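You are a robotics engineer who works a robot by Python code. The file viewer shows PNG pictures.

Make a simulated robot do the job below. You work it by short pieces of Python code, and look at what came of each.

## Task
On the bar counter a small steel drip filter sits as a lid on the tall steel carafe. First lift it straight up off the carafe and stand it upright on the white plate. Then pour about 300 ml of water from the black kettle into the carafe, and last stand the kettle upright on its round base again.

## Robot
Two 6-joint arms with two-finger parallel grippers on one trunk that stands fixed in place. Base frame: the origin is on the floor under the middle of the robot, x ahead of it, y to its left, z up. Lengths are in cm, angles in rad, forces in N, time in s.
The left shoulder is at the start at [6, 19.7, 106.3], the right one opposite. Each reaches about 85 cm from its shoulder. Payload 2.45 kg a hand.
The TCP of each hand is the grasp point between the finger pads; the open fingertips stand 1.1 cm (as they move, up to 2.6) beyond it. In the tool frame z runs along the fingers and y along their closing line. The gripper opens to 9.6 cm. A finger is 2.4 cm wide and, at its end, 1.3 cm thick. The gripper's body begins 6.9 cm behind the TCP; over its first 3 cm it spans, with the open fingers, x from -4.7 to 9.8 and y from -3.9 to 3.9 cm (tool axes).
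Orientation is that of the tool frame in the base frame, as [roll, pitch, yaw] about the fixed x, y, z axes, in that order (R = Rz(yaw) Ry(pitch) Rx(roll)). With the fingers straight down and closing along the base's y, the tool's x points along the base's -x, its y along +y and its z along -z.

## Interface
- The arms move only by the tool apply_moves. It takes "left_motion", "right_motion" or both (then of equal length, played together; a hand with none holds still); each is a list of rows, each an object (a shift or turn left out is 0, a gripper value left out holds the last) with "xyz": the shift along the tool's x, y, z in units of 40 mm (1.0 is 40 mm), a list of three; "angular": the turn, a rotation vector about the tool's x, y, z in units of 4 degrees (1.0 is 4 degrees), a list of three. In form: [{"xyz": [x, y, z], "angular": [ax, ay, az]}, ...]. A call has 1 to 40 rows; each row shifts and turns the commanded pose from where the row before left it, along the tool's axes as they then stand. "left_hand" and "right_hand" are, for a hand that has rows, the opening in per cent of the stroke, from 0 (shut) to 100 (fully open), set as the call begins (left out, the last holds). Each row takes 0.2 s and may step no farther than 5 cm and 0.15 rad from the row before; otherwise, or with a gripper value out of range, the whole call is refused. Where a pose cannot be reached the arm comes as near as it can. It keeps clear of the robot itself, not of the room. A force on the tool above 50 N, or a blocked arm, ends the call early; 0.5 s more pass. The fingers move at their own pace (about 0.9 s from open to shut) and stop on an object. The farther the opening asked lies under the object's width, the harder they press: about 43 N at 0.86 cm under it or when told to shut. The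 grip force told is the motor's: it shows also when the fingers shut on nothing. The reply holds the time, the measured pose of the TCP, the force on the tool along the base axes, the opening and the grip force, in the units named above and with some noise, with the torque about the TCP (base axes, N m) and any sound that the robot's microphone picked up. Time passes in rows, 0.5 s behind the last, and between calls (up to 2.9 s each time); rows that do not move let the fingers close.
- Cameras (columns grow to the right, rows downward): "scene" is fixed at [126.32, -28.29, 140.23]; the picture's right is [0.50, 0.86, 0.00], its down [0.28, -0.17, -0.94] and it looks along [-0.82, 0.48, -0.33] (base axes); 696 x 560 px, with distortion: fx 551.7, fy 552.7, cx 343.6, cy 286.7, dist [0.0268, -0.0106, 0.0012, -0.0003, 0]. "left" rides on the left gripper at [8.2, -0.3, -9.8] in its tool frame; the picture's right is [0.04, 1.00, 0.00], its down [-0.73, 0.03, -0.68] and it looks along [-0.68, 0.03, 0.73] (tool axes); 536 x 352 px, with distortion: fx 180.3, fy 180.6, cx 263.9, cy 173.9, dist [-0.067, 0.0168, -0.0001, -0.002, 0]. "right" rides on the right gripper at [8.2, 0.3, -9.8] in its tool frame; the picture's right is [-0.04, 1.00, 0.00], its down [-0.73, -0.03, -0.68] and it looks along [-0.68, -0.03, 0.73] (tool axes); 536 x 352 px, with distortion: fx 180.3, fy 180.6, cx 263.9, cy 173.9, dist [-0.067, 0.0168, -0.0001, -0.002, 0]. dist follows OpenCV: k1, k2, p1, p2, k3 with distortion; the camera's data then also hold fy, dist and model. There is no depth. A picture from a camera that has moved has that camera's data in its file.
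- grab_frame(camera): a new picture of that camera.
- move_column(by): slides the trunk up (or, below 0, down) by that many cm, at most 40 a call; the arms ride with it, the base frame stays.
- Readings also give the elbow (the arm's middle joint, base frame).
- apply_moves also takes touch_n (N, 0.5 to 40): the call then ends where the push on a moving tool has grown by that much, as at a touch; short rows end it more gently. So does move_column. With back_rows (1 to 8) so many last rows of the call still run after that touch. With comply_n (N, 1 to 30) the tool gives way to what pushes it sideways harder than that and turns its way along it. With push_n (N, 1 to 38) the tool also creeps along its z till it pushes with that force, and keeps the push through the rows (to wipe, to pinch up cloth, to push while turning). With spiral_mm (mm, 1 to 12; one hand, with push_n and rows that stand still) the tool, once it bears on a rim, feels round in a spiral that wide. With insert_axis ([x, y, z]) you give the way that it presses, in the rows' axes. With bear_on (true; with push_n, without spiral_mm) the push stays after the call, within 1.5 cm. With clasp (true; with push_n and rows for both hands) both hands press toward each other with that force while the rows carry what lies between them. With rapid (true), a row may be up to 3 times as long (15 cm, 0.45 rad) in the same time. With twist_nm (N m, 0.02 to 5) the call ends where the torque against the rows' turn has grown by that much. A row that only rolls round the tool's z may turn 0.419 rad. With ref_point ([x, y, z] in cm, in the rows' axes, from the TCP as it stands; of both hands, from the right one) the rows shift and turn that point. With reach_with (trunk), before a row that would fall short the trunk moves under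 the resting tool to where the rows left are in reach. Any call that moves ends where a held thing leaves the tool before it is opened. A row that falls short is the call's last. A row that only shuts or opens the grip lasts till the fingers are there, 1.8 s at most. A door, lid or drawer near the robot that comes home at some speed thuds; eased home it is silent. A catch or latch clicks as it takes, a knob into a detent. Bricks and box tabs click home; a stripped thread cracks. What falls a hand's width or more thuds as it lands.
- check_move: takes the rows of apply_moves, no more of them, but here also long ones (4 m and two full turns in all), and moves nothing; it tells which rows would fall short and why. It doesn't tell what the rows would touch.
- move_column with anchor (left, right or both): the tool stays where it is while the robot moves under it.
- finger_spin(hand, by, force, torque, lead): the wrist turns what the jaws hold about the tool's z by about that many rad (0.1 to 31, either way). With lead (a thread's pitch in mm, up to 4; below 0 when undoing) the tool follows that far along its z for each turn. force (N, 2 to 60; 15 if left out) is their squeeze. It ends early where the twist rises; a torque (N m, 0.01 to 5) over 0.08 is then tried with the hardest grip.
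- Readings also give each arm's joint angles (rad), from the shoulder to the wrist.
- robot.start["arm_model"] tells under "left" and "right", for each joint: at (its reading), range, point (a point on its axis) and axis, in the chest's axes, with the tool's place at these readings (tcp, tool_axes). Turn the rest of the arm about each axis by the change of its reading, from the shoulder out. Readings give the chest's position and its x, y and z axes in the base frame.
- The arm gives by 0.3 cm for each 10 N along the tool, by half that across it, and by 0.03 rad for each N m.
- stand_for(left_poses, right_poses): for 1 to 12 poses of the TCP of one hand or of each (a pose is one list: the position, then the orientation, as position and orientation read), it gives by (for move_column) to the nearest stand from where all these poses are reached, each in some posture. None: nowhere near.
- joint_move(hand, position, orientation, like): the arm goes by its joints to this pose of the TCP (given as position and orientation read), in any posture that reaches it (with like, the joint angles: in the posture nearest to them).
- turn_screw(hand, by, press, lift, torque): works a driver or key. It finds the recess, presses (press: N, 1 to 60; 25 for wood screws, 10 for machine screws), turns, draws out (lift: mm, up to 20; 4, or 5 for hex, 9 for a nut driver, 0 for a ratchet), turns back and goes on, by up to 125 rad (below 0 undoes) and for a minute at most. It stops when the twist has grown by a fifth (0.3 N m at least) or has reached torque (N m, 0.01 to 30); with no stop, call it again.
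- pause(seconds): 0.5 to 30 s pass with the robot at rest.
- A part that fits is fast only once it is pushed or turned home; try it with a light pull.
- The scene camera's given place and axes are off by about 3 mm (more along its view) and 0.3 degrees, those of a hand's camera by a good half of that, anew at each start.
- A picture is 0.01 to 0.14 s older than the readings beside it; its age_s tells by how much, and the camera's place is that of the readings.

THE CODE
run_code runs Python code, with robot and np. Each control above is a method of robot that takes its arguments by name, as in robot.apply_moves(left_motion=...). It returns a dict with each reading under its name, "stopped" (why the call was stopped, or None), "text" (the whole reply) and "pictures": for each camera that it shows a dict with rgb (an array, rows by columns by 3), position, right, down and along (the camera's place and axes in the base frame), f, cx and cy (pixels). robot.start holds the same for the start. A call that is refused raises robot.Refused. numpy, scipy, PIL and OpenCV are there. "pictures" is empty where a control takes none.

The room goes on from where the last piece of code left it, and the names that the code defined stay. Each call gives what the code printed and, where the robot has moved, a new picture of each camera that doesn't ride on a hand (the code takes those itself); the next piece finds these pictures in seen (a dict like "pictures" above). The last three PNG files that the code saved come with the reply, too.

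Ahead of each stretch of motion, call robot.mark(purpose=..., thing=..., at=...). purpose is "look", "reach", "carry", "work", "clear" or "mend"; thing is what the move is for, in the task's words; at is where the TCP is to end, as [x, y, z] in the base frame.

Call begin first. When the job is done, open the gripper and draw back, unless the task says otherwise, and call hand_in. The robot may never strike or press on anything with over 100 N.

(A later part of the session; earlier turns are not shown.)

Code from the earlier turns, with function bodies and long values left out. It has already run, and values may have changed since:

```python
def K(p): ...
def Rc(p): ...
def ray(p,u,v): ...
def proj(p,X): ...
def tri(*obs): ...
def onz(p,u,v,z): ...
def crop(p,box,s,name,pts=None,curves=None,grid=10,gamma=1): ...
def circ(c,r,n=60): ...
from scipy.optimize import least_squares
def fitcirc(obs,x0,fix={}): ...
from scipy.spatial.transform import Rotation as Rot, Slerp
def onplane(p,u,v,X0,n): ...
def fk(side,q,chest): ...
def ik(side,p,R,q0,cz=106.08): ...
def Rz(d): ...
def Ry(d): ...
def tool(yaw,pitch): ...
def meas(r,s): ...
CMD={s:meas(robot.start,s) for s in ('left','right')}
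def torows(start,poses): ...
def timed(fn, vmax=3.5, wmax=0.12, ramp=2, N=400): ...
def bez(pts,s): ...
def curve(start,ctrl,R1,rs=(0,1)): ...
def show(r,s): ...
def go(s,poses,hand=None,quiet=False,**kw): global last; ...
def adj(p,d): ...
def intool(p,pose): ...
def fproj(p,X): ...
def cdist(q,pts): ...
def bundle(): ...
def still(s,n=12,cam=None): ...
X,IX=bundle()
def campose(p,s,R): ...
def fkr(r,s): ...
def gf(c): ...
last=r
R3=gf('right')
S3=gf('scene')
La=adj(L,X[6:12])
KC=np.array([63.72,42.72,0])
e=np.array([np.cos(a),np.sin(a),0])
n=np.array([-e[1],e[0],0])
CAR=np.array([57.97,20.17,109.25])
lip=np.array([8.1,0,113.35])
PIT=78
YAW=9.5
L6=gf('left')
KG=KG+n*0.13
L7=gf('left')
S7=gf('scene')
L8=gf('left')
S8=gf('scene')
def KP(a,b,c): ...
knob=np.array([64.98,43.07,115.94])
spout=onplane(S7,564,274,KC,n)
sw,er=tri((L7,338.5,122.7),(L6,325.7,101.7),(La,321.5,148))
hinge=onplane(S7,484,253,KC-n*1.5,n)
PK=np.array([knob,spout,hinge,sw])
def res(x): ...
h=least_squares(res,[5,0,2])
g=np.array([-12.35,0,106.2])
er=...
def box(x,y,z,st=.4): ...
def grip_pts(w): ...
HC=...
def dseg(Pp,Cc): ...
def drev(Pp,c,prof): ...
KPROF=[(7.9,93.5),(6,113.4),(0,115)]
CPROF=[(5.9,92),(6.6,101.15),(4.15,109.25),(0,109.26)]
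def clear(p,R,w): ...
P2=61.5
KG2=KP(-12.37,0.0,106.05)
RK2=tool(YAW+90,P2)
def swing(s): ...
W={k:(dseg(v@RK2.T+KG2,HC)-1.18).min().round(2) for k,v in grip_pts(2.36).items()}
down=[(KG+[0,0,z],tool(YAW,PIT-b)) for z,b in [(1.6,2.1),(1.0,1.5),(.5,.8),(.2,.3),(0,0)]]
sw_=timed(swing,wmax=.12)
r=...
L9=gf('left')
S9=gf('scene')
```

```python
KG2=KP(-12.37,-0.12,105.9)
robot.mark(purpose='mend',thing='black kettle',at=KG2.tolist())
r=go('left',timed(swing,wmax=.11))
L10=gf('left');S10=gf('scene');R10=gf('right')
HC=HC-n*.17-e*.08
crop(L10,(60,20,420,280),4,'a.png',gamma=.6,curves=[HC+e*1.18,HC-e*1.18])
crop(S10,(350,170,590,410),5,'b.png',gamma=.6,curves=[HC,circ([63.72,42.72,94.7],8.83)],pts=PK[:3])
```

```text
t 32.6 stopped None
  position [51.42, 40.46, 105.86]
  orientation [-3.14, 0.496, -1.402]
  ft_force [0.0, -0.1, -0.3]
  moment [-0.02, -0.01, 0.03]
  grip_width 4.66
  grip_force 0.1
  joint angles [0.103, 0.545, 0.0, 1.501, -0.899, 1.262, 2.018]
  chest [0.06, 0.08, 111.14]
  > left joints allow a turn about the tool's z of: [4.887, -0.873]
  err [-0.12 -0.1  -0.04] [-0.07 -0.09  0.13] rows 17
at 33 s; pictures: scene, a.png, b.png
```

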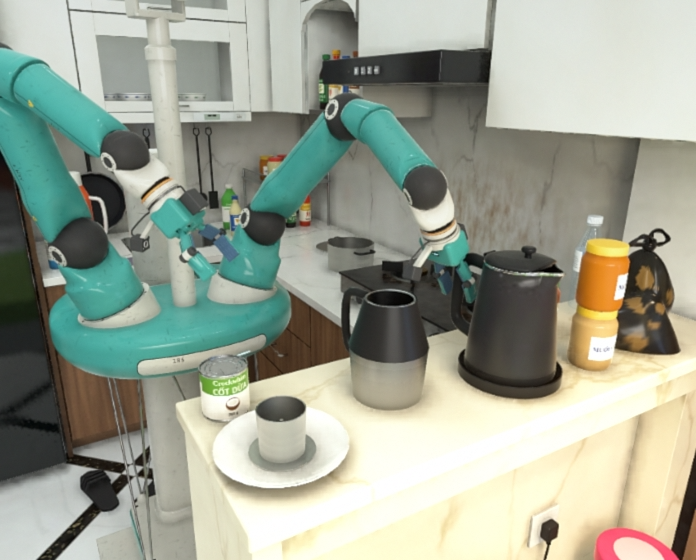

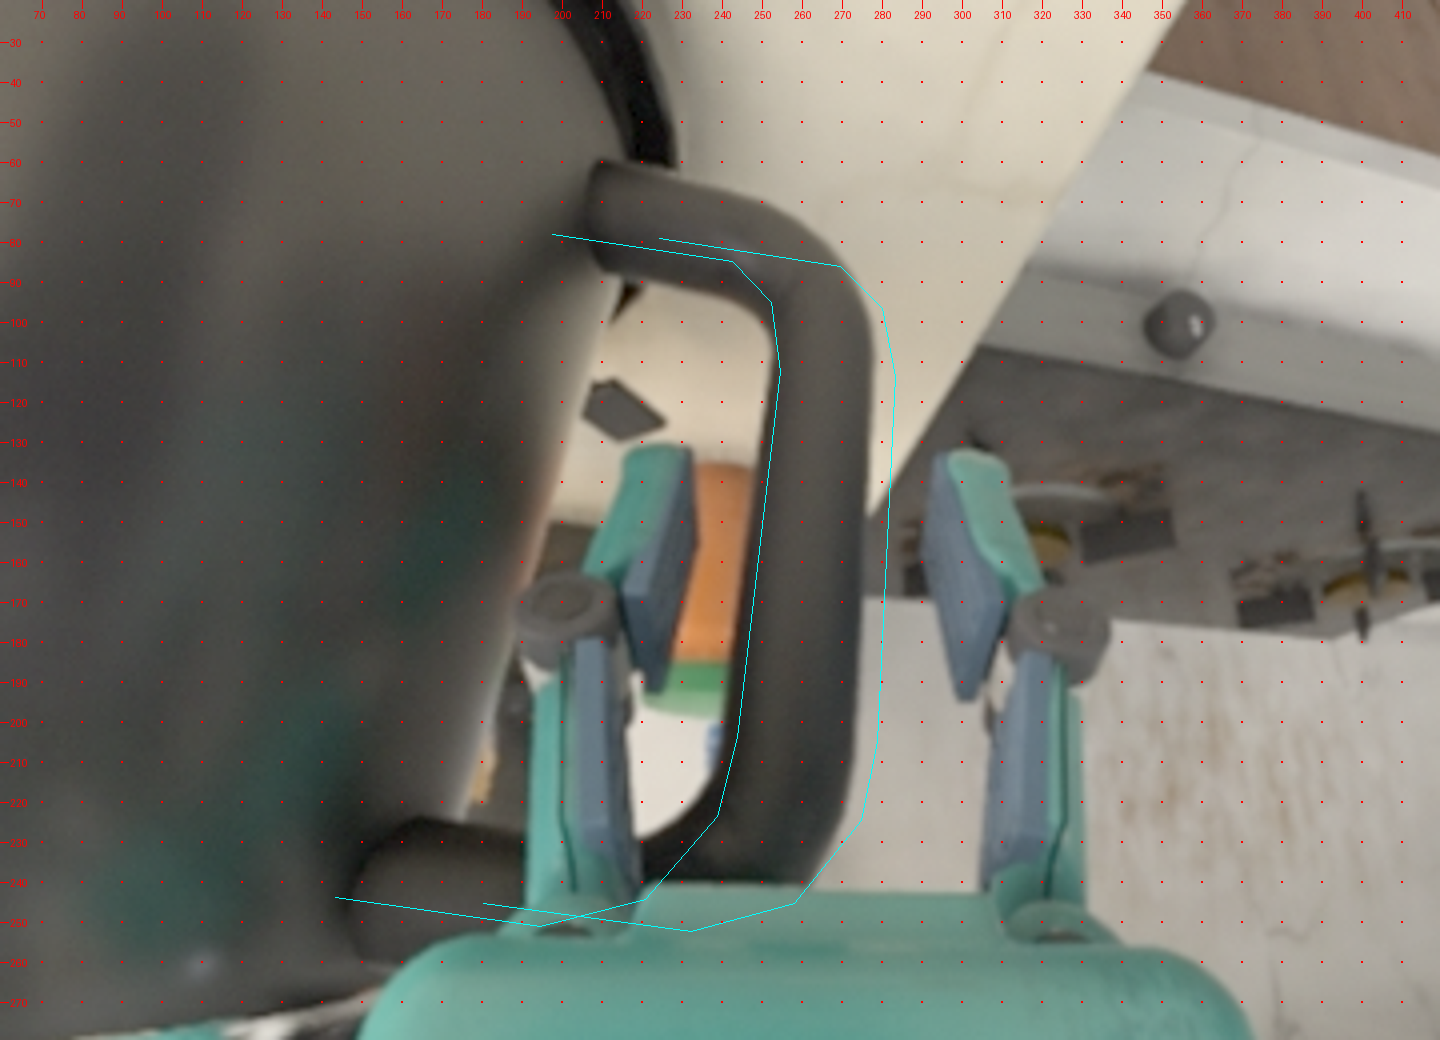

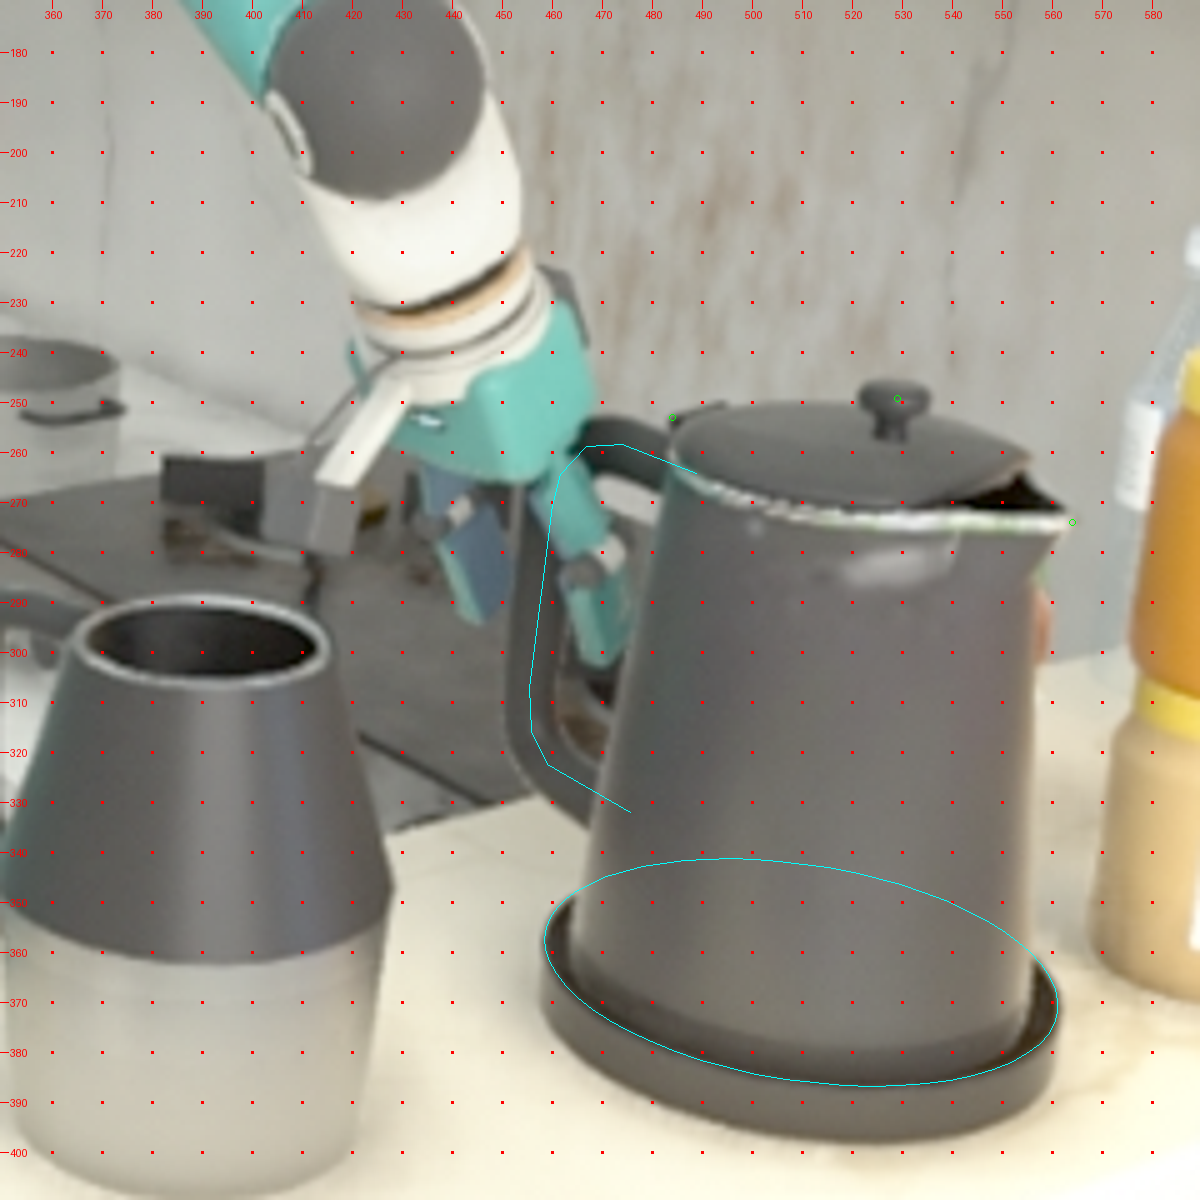

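```python
KG2=KG2+e*.18+n*.04
robot.mark(purpose='reach',thing='black kettle',at=KG2.tolist())
r=go('left',[(KG2,RK2)]*4,hand=0);rG=r;print(r.get('left_mean force'))
L11=gf('left');S11=gf('scene');R11=gf('right')
crop(L11,(60,20,420,280),4,'a.png',gamma=.6)
crop(S11,(350,170,590,410),5,'b.png',gamma=.6,pts=PK[:3])
```

```text
t 34.4 stopped None
  position [51.58, 40.61, 105.74]
  orientation [3.106, 0.493, -1.423]
  ft_force [-2.8, -0.2, 1.4]
  moment [-0.25, 0.94, -0.01]
  grip_width 2.33
  grip_force 42.5
  joint angles [0.106, 0.567, 0.0, 1.457, -0.88, 1.299, 1.977]
  chest [0.06, 0.09, 111.14]
  > left joints allow a turn about the tool's z of: [4.887, -0.873]
  err [-0.13 -0.02 -0.16] [-0.53  1.73 -0.06] rows 4
[-0.63, 0.02, 0.35]
at 34 s; pictures: scene, a.png, b.png
```

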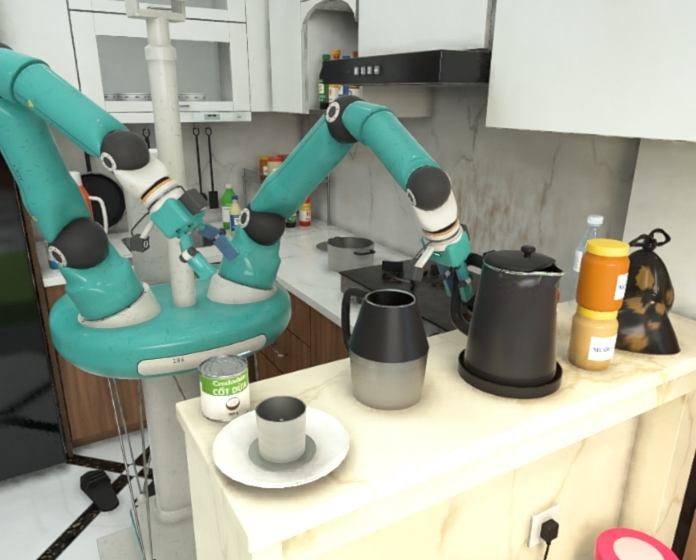

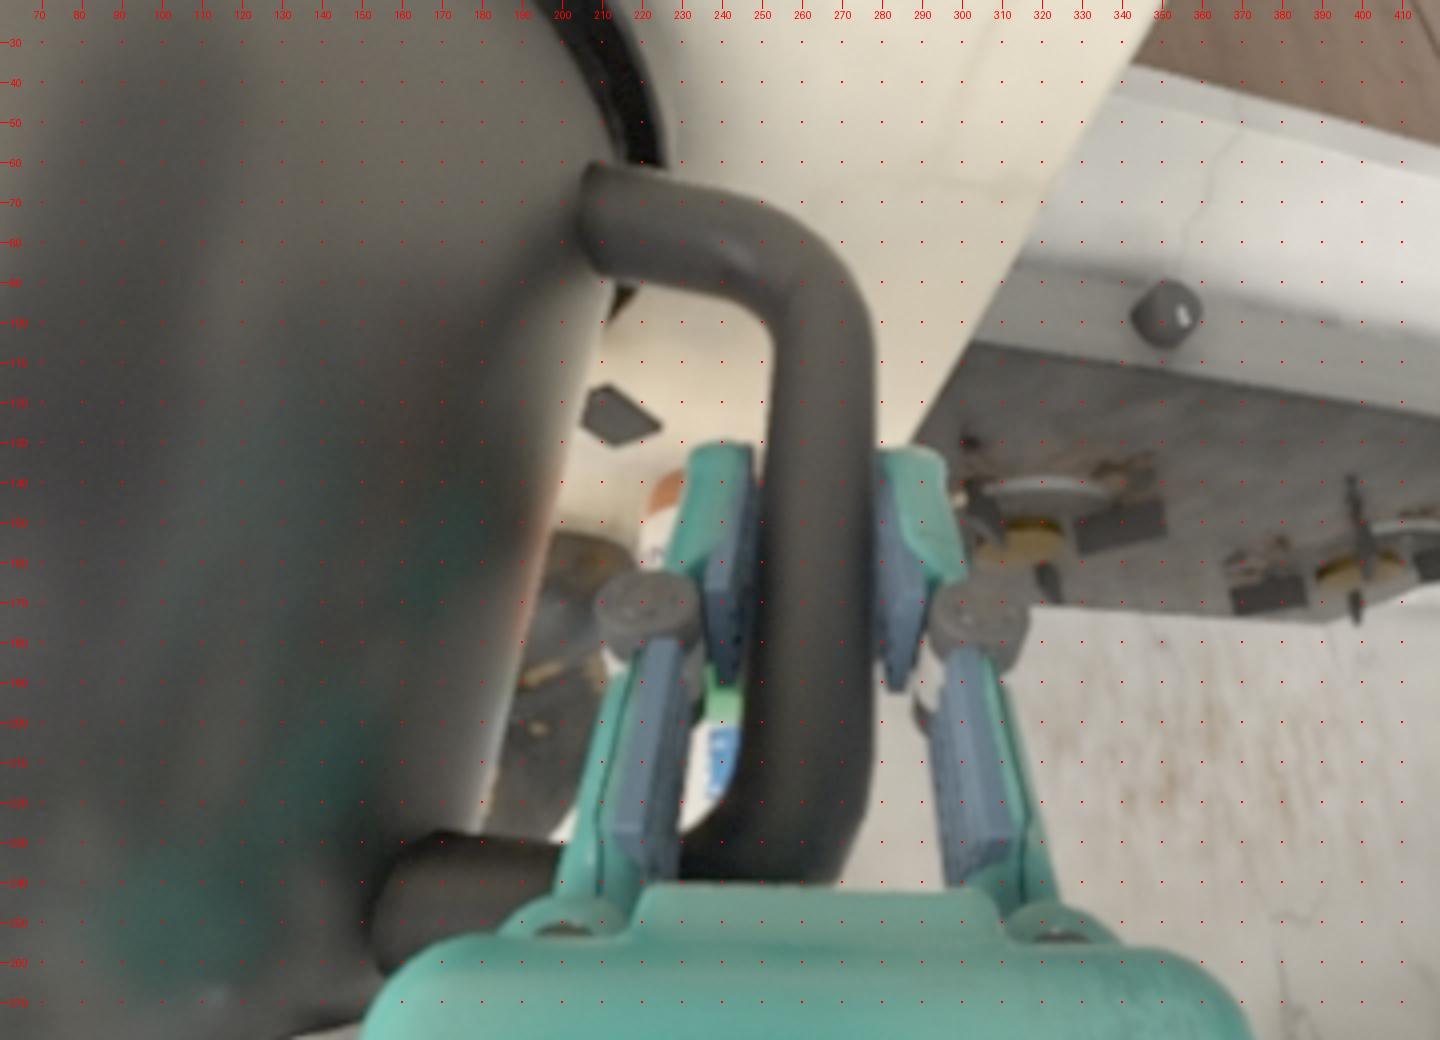

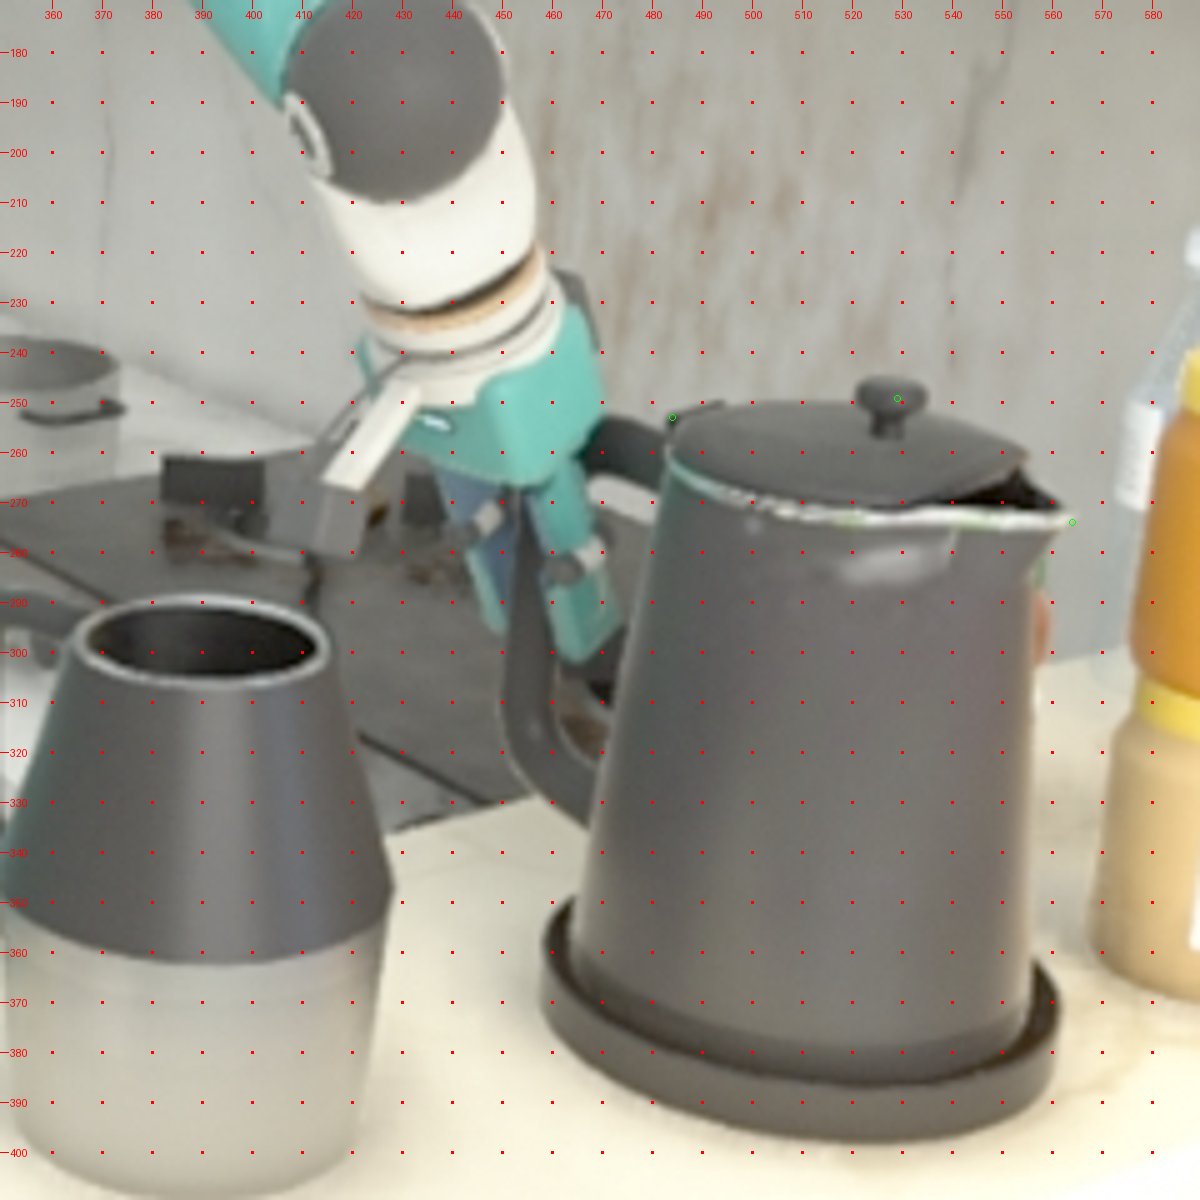

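```python
def rn(d,ax=None): return Rot.from_rotvec((n if ax is None else np.array(ax,float))*np.radians(d)).as_matrix()
robot.mark(purpose='carry',thing='black kettle',at=(KG2+[0,0,2.2]).tolist())
poses=[(KG2+[0,0,z],rn(-b)@RK2) for z,b in [(.2,1),(.5,2.2),(1.0,3.2),(1.7,3.5),(2.2,3.5)]]
r=go('left',poses+[poses[-1]]*3);print(r.get('left_mean force'))
L12=gf('left');S12=gf('scene');R12=gf('right')
crop(L12,(60,20,420,280),4,'a.png',gamma=.6)
crop(S12,(350,170,590,410),5,'b.png',gamma=.6,pts=PK[:3])
```

```text
t 36.9 stopped None
  position [51.68, 40.67, 108.07]
  orientation [-3.078, 0.491, -1.378]
  ft_force [0.9, -0.3, -13.2]
  moment [-0.33, 1.48, -0.07]
  grip_width 2.33
  grip_force 42.8
  joint angles [0.087, 0.49, 0.0, 1.515, -0.906, 1.25, 2.021]
  chest [0.14, 0.16, 111.16]
  > left joints allow a turn about the tool's z of: [4.887, -0.873]
  err [-0.03  0.04 -0.03] [-0.36  0.23 -0.19] rows 8
[-0.16, -0.18, -13.65]
at 37 s; pictures: scene, a.png, b.png
```

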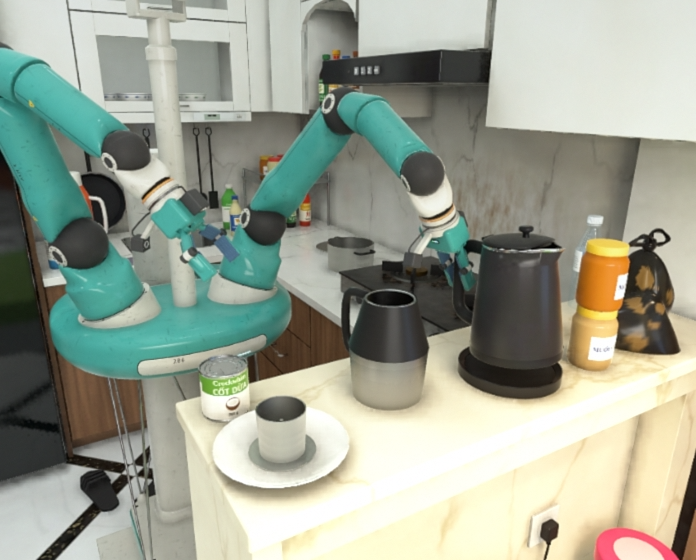

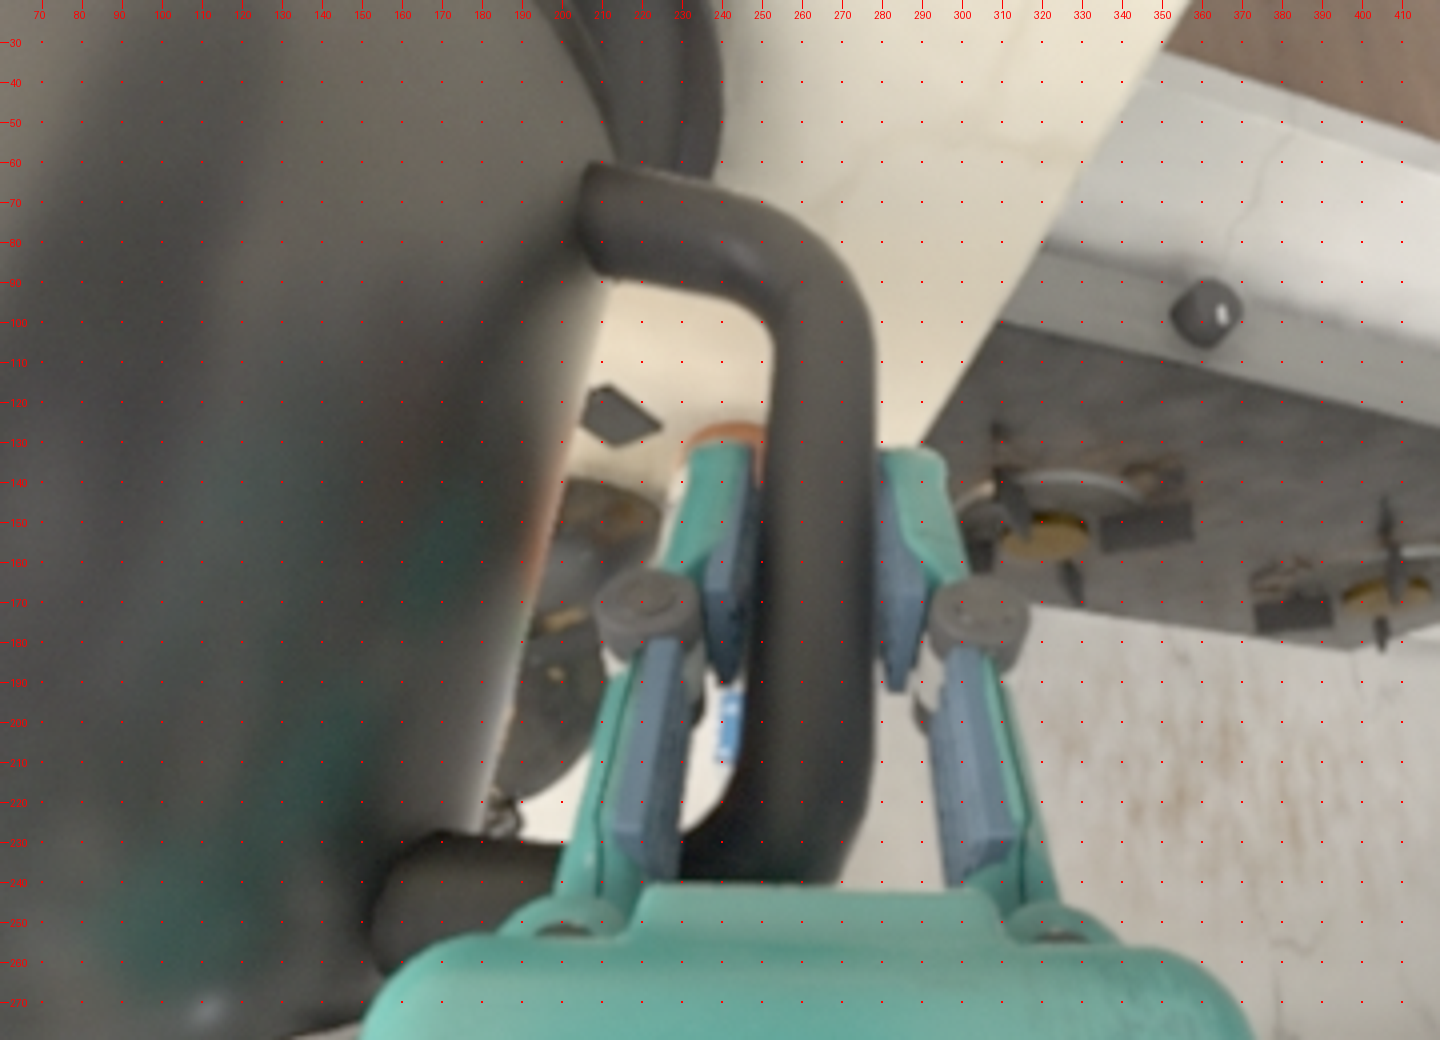

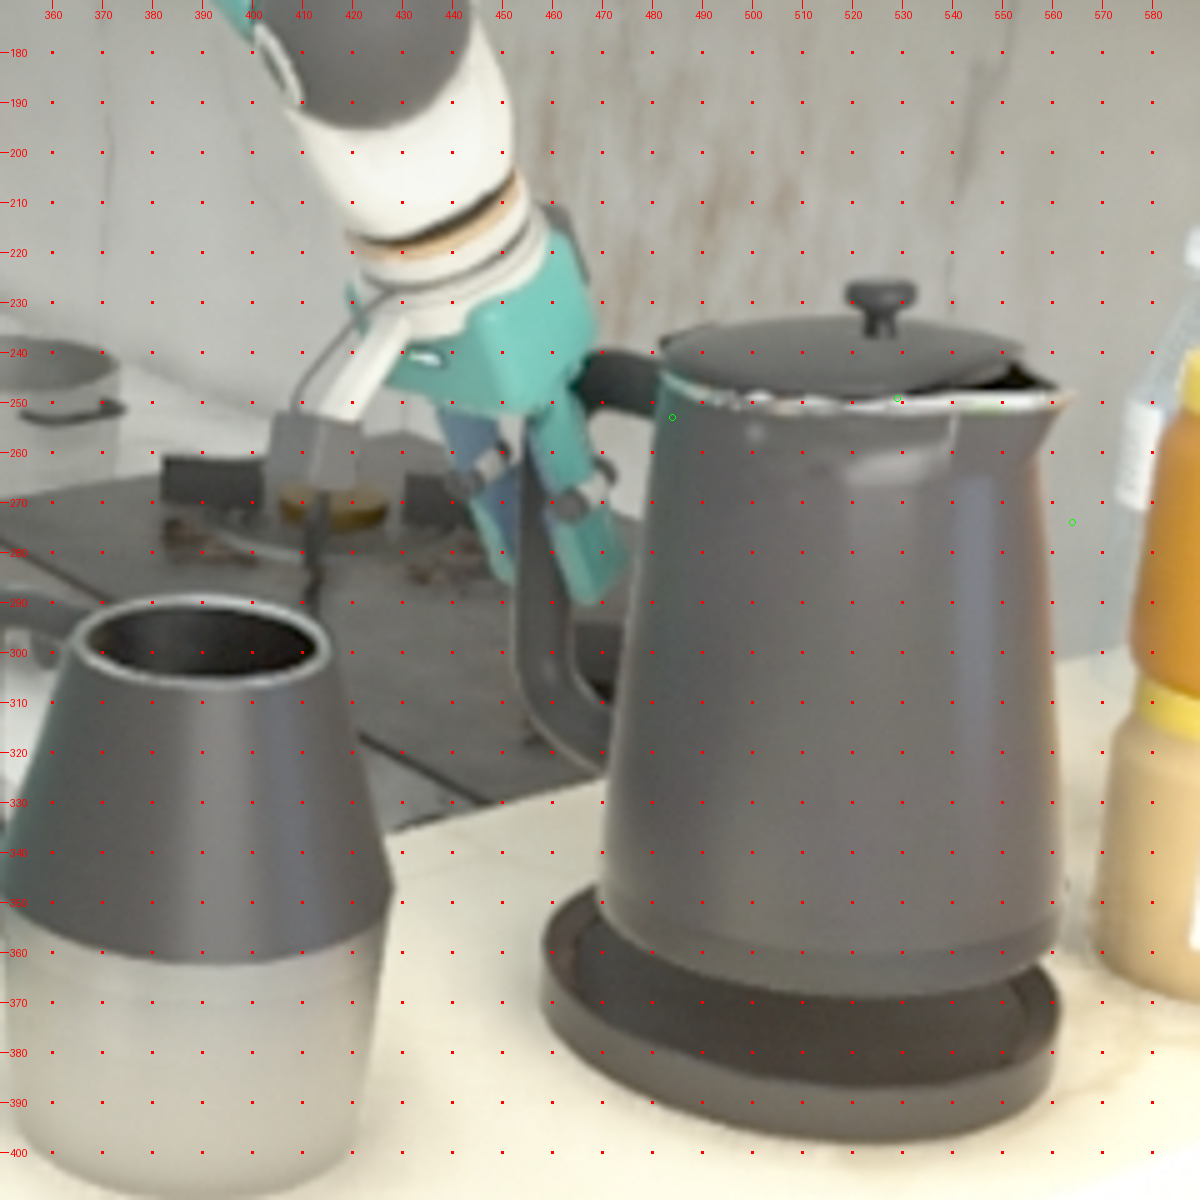

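```python
pG,RG=meas(rG,'left');pG=(pG+fkr(rG,'left')[0]+campose(robot_p:=dict(position=L11['position']-Rc(L11).T@X[6:9]),'left',RG))/3;print(pG,meas(rG,'left')[0])
K0=KC+np.array([-.15,-.12,0]);RK0=Rz(YAW)
gK=RK0.T@(pG-K0);GK=RK0.T@RG;print('tcp in kettle',gK)
lip=np.array([8.0,0,113.36]);PKk=(PK-KC)@RK0
def kpose(pose):
    p,R=pose;Rk=R@GK.T;return p-Rk@gK,Rk
def tpose(ref,at,psi,th):
    Rk=Rz(psi)@Ry(th);return np.array(at)+Rk@(gK-ref),Rk@GK
o,Rk=kpose(meas(last,'left'));print('now',Rot.from_matrix(Rk).as_euler('xyz',degrees=True),fproj(S12,PKk@Rk.T+o))
o,Rk=kpose(CMD['left']);E0=Rot.from_matrix(Rk).as_euler('xyz',degrees=True);mid=np.array([0,0,103.]);M0=o+Rk@mid;print('cmd',E0,M0)
# volume model
gx,gy,gz=np.meshgrid(np.arange(-8,8,.2)+.1,np.arange(-8,8,.2)+.1,np.arange(94.2,113.36,.2)+.1)
ins=np.hypot(gx,gy)<np.interp(gz,[93.5,113.4],[7.55,5.7]);VP=np.c_[gx[ins],gy[ins],gz[ins]]
def vol(th,lx):
    u=Ry(th)[2];return (VP@u<np.array([lx,0,113.3])@u).sum()*.008
for th in (0,30,40,45,50,55,60,65,70,75,80,85,90):print(th,round(vol(th,5.7)),round(vol(th,7.8)))
KS=np.vstack([circ([0,0,z],np.interp(z,[93.5,113.4],[7.9,6]),48) for z in np.linspace(93.5,113.4,21)]+[np.linspace([8.1,0,113.4],[6.3,0,110],8),PKk])
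HCk=(HC-KC)@RK0
GP=np.vstack(list(grip_pts(2.36).values()))[::3]
OBS={'carafe':(CAR,CPROF),'base':(KC,[(8.85,92),(8.85,94.7),(0,94.71)]),'jars':(np.array([67.8,59.8,0]),[(4.5,92),(4.5,115),(0,115.01)]),'green':(np.array([51.8,63,0]),[(4,92),(4,104.3),(0,104.31)])}
def clr(poses):
    out={k:[] for k in OBS}
    for ps in poses:
        o,Rk=kpose(ps);W=np.vstack([KS@Rk.T+o,HCk@Rk.T+o,GP@ps[1].T+ps[0]])
        for k,(c,pr) in OBS.items():out[k].append(round(float(drev(W,c,pr).min()),1))
    for k,v in out.items():print(k,v)
PSI=-85;DIR=Rz(PSI)[:,0]
def pour(th):
    return tpose(lip,CAR-DIR*(1.2+max(0,60-th)*.05)+[0,0,2.0+max(0,60-th)*.12],PSI,th)
TH0=48
o,Rk=kpose(pour(TH0));M1=o+Rk@mid;print(M1)
def transit(s):
    m=bez([M0,M0+[-2.5,-1.5,4],M1+[.5,1.5,0],M1],s)
    Rk=Rot.from_euler('xyz',[E0[0]*(1-s),E0[1]+(TH0-E0[1])*(.3*s+.7*s**3),E0[2]+(PSI-E0[2])*(1-(1-s)**1.8)],degrees=True).as_matrix()
    return m+Rk@(gK-mid),Rk@GK
poses=timed(transit,vmax=2.5,wmax=.085,ramp=4);print(len(poses));clr(poses);clr([pour(t) for t in range(50,95,5)])
print(robot.check_move(left_motion=torows(CMD['left'],poses+[pour(t) for t in (60,70,80,90)]))['text'])
q=np.array(last['left_joint angles'])
for ps in poses[::4]+[pour(t) for t in (60,70,80,90)]:
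    q,er=ik('left',*ps,q,111.2);pp=fk('left',q,np.array([0,0,111.2]))[2];print(q,round(er,2),'wrist',pp[5],'elbow',pp[3])
print('right wrist',fk('right',last['right_joint angles'],np.array([0,0,111.2]))[2][5])
```

```text
[ 51.61  40.65 105.87] [ 51.58  40.61 105.74]
tcp in kettle [-12.12   0.05 105.87]
now [-0.09 -5.01  9.4 ] [[525.5  228.56]
 [562.16 249.04]
 [481.21 237.29]
 [512.72 317.67]]
cmd [ 0.23 -5.3   9.56] [ 63.88  42.64 106.36]
0 2617 2617
30 2261 2120
40 2075 1857
45 1940 1684
50 1798 1464
55 1598 1192
60 1342 916
65 1083 666
70 840 445
75 613 261
80 408 117
85 232 24
90 101 0
[ 56.68  34.97 111.7 ]
29
carafe [4.0, 4.5, 5.2, 6.3, 7.7, 8.2, 7.8, 7.5, 7.1, 6.8, 6.5, 6.2, 5.9, 5.7, 5.4, 5.3, 5.2, 5.1, 5.1, 5.2, 5.4, 5.1, 4.7, 4.2, 3.7, 3.3, 2.9, 2.7, 2.6]
base [1.5, 1.7, 1.9, 2.3, 2.6, 3.0, 3.4, 3.8, 4.2, 4.6, 4.9, 5.1, 5.2, 5.3, 5.4, 5.4, 5.4, 5.4, 5.3, 5.2, 5.1, 5.0, 4.9, 4.8, 4.7, 4.7, 4.7, 4.8, 4.8]
jars [4.9, 5.0, 5.2, 5.4, 5.7, 6.0, 6.3, 6.1, 5.6, 5.2, 4.8, 4.6, 4.4, 4.4, 4.6, 4.8, 5.2, 5.7, 6.2, 6.7, 7.2, 7.7, 8.2, 8.5, 8.9, 9.1, 9.3, 9.4, 9.4]
green [7.8, 7.7, 7.5, 7.4, 7.3, 7.4, 7.6, 7.9, 8.3, 8.8, 9.3, 10.0, 10.6, 10.5, 10.4, 10.4, 10.6, 11.0, 11.4, 12.0, 12.2, 12.2, 12.4, 12.6, 12.9, 13.3, 13.6, 13.8, 13.9]
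carafe [2.5, 2.2, 1.8, 1.9, 1.9, 1.9, 1.9, 1.9, 1.9]
base [5.1, 5.8, 6.7, 8.2, 9.9, 11.5, 13.2, 14.9, 16.6]
jars [9.5, 9.9, 10.5, 11.2, 11.5, 12.1, 12.8, 13.5, 14.1]
green [14.3, 15.4, 16.7, 18.1, 18.8, 18.8, 18.8, 19.0, 19.5]
every row is in reach
[ 0.09  0.49  0.    1.52 -0.92  1.24  2.01] 0.0 wrist [ 52.07  30.19 127.63] elbow [ 24.86  30.88 136.87]
[ 0.14  0.4   0.    1.59 -0.94  1.12  1.76] 0.0 wrist [ 49.34  32.8  128.87] elbow [ 22.16  32.   138.18]
[ 0.22  0.32  0.    1.61 -0.91  0.98  1.33] 0.0 wrist [ 46.76  36.61 130.65] elbow [ 19.51  33.12 139.1 ]
[ 0.28  0.29  0.    1.55 -0.81  0.9   0.86] 0.0 wrist [ 45.82  39.62 132.53] elbow [ 18.51  33.74 139.27]
[ 0.28  0.3   0.    1.47 -0.75  0.9   0.45] 0.0 wrist [ 46.24  40.35 134.58] elbow [ 18.66  33.71 139.21]
[ 0.18  0.29  0.    1.46 -0.88  0.93  0.26] 0.0 wrist [ 46.96  36.92 136.4 ] elbow [ 18.74  32.58 139.71]
[ 0.01  0.28  0.    1.57 -1.22  1.02  0.37] 0.0 wrist [ 46.99  29.45 136.37] elbow [ 18.58  30.58 140.61]
[-0.07  0.3   0.    1.63 -1.4   1.13  0.46] 0.0 wrist [ 47.06  25.17 135.25] elbow [ 19.17  29.4  140.76]
[-0.18  0.35  0.    1.65 -1.57  1.31  0.51] 0.0 wrist [ 47.52  19.81 134.17] elbow [ 20.6   27.5  140.65]
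[-0.26  0.4   0.    1.64 -1.67  1.46  0.49] 0.0 wrist [ 47.87  15.85 133.71] elbow [ 21.76  25.8  140.45]
[-0.33  0.46  0.    1.63 -1.78  1.59  0.45] 0.0 wrist [ 48.2   12.04 132.57] elbow [ 23.11  23.91 140.01]
[-0.38  0.53  0.    1.62 -1.89  1.72  0.4 ] 0.0 wrist [ 48.52   8.48 130.78] elbow [ 24.58  21.9  139.31]
right wrist [ 31.8  -13.08 131.06]
at 37 s; pictures: scene
```

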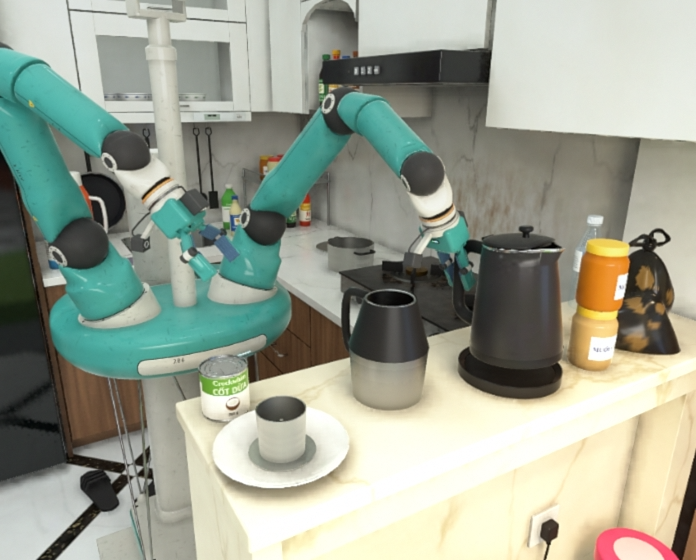

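```python
robot.mark(purpose='carry',thing='black kettle',at=poses[-1][0].tolist())
r=go('left',poses)
LOG=[]
def weigh(t=1.5):
    global last
    r=robot.pause(seconds=t);last=r;o,Rk=kpose(meas(r,'left'));eu=Rot.from_matrix(Rk).as_euler('xyz',degrees=True)
    print('t',r['time'],'mean',r.get('left_mean force'),'f',r['left_ft_force'],'M',r['left_moment'],'eul',eu,'lip',o+Rk@lip,'| right',r.get('right_mean force'));LOG.append(r);return r
r=weigh(3);print(r['text'])
def look():
    global Lx,Sx,Rx
    Lx=gf('left');Sx=gf('scene');Rx=gf('right');o,Rk=kpose(meas(last,'left'));Q=PKk@Rk.T+o
    crop(Sx,(330,150,560,400),4,'a.png',gamma=.6,pts=Q)
    crop(Rx,(220,120,370,250),7,'b.png',gamma=.6,pts=np.vstack([Q,CAR]))
    crop(Lx,(0,20,420,352),3,'c.png',gamma=.6,pts=Q)
look()
```

```text
t 43.4 stopped None
  position [56.41, 40.97, 122.62]
  orientation [2.219, 0.315, 2.842]
  ft_force [1.1, 0.2, -13.6]
  moment [0.52, 0.06, 0.0]
  grip_width 2.33
  grip_force 43.3
  joint angles [-0.077, 0.291, 0.0, 1.625, -1.391, 1.127, 0.454]
  chest [0.13, 0.16, 111.16]
  > left joints allow a turn about the tool's z of: [3.316, -2.443]
  err [ 0.2   0.05 -0.01] [-0.5  -0.15  0.06] rows 29
t 46.4 mean [0.02, 0.04, -13.57] f [-0.1, -1.1, -14.2] M [0.49, 0.06, 0.0] eul [ -0.12  47.62 -85.24] lip [ 57.91  21.92 112.83] | right [0.09, 0.04, -0.13]
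time: 46.4
left_position: [56.36, 40.95, 122.65]
left_orientation: [2.218, 0.311, 2.838]
left_ft_force: [-0.1, -1.1, -14.2]
left_mean force: [0.02, 0.04, -13.57]
left_moment: [0.49, 0.06, 0.0]
left_grip_width: 2.33
left_grip_force: 43.0
left_joint angles: [-0.079, 0.291, 0.0, 1.625, -1.393, 1.133, 0.452]
left_elbow: [18.92, 29.29, 140.78]
right_position: [41.06, -1.95, 113.89]
right_orientation: [3.135, 0.699, -2.273]
right_ft_force: [-0.2, 0.5, -0.6]
right_mean force: [0.09, 0.04, -0.13]
right_moment: [0.0, -0.01, 0.03]
right_grip_width: 9.56
right_grip_force: 0.0
right_joint angles: [-0.466, 0.065, 0.0, 2.26, -0.005, 0.339, -0.48]
right_elbow: [11.16, -28.79, 143.24]
trunk travel left (down, up): [-58.8, 0.2]
chest position: [0.11, 0.16, 111.16]
chest axes: [[1.0, 0.0, -0.0016], [0.0, 1.0, -0.0006], [0.0016, 0.0006, 1.0]]
at 46 s; pictures: scene, a.png, b.png, c.png
```

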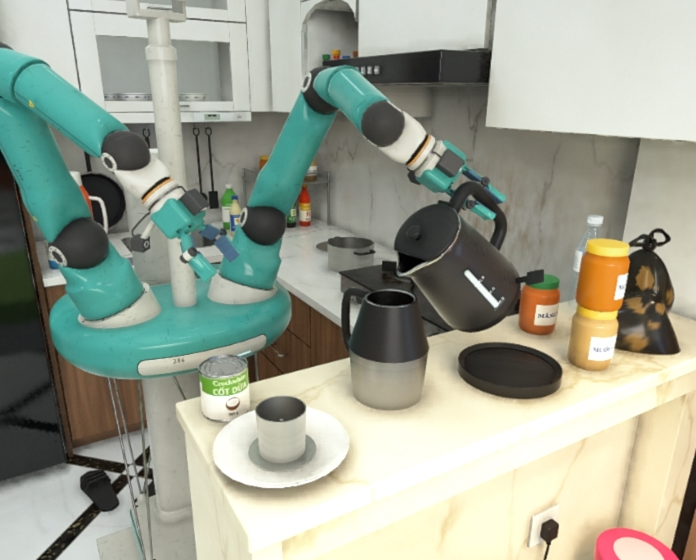

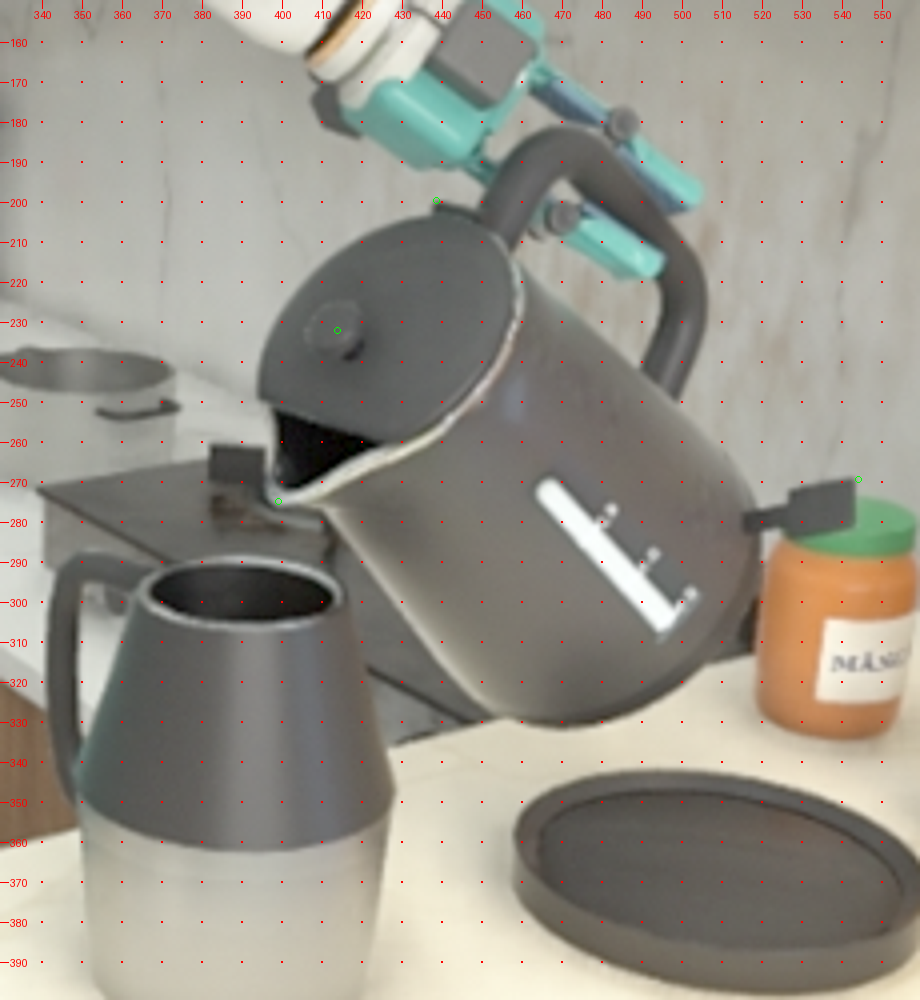

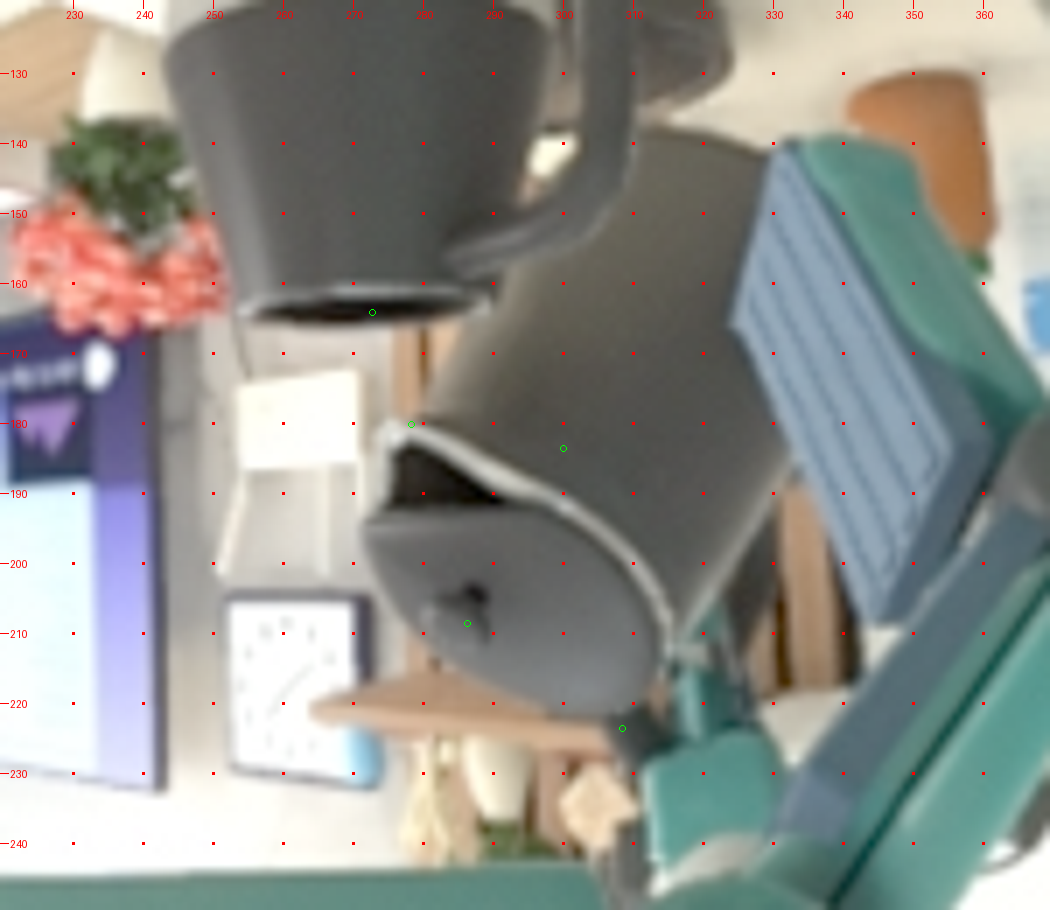

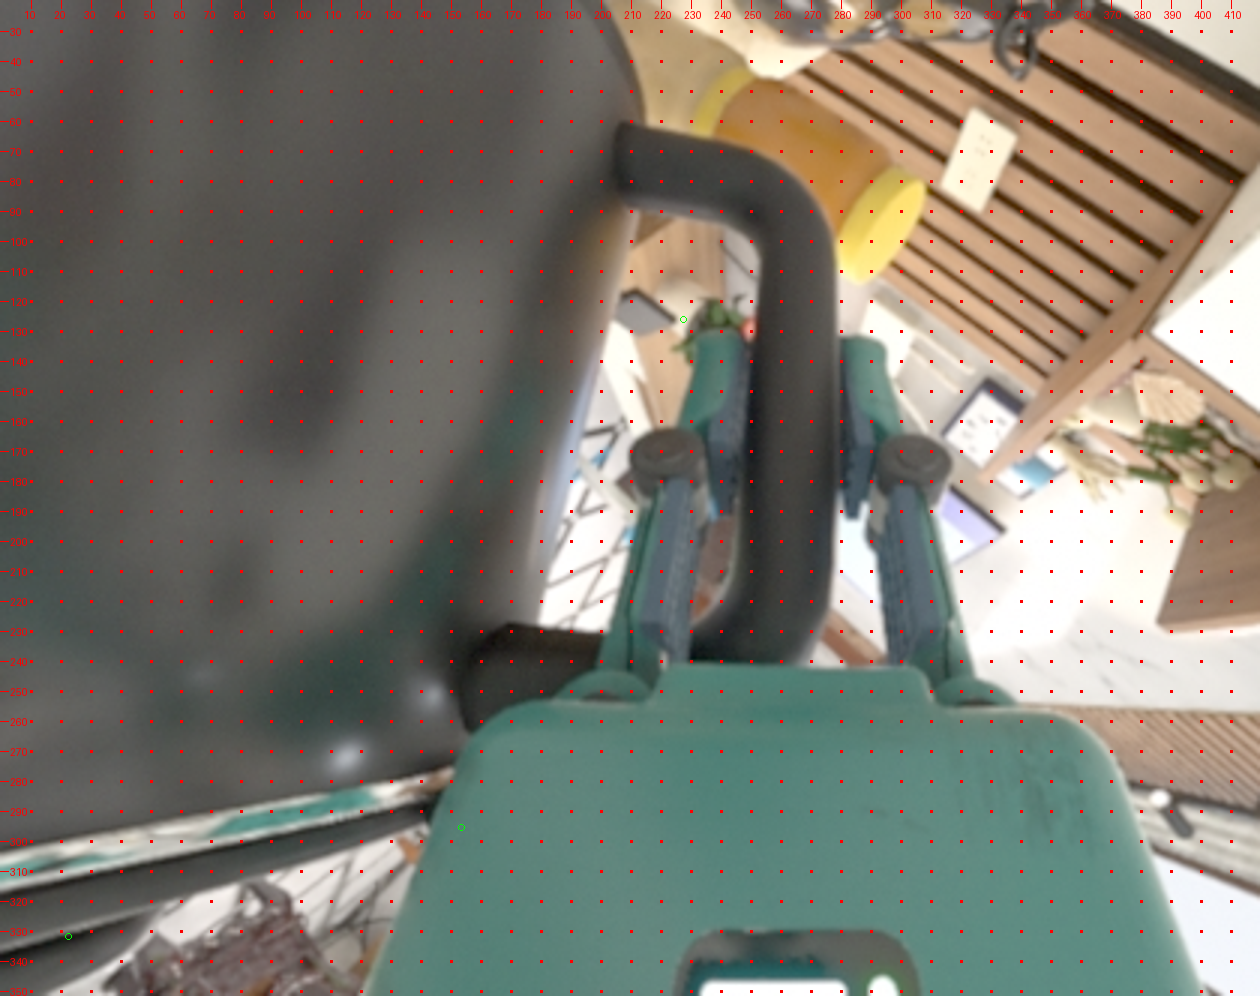

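```python
W0=13.58;TH=TH0
def tilt(to,rate=1.0,hold=4):
    global TH
    k=max(1,int(np.ceil(abs(to-TH)/rate)))
    ps=[pour(t) for t in np.linspace(TH,to,k+1)[1:]]
    r=go('left',ps+[ps[-1]]*hold,quiet=True);TH=to;LOG.append(r)
    o,Rk=kpose(meas(r,'left'));ml=(W0+r['left_mean force'][2])/9.81*1000
    print('t',r['time'],'th',to,'meas',Rot.from_matrix(Rk).as_euler('xyz',degrees=True)[1].round(2),'mean',r['left_mean force'],'M',r['left_moment'],'ml',round(ml),'lip',o+Rk@lip)
    return ml,r
robot.mark(purpose='work',thing='pour water from the black kettle into the carafe',at=pour(75)[0].tolist())
ml,r=tilt(59,1.6)
while ml<28 and TH<76 and not r['stopped']:
    ml,r=tilt(TH+2.5,.85)
look()
```

```text
t 49.4 th 59 meas 58.61 mean [0.05, -0.15, -13.56] M [0.2, 0.09, -0.02] ml 2 lip [ 57.75  21.32 111.42]
t 50.8 th 61.5 meas 61.1 mean [-0.03, 0.06, -13.67] M [0.13, 0.01, -0.01] ml -9 lip [ 57.86  21.3  111.35]
t 52.3 th 64.0 meas 63.59 mean [0.05, -0.19, -13.51] M [0.05, 0.04, 0.01] ml 7 lip [ 57.74  21.18 111.31]
t 53.8 th 66.5 meas 66.04 mean [-0.07, -0.06, -13.47] M [-0.03, 0.05, -0.02] ml 11 lip [ 57.91  21.27 111.28]
t 55.3 th 69.0 meas 68.65 mean [-0.1, -0.3, -13.7] M [-0.12, 0.01, 0.01] ml -12 lip [ 57.89  21.28 111.33]
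t 56.8 th 71.5 meas 70.92 mean [0.28, 0.04, -13.27] M [-0.16, 0.04, 0.05] ml 32 lip [ 57.84  21.25 111.32]
at 57 s; pictures: scene, a.png, b.png, c.png
```

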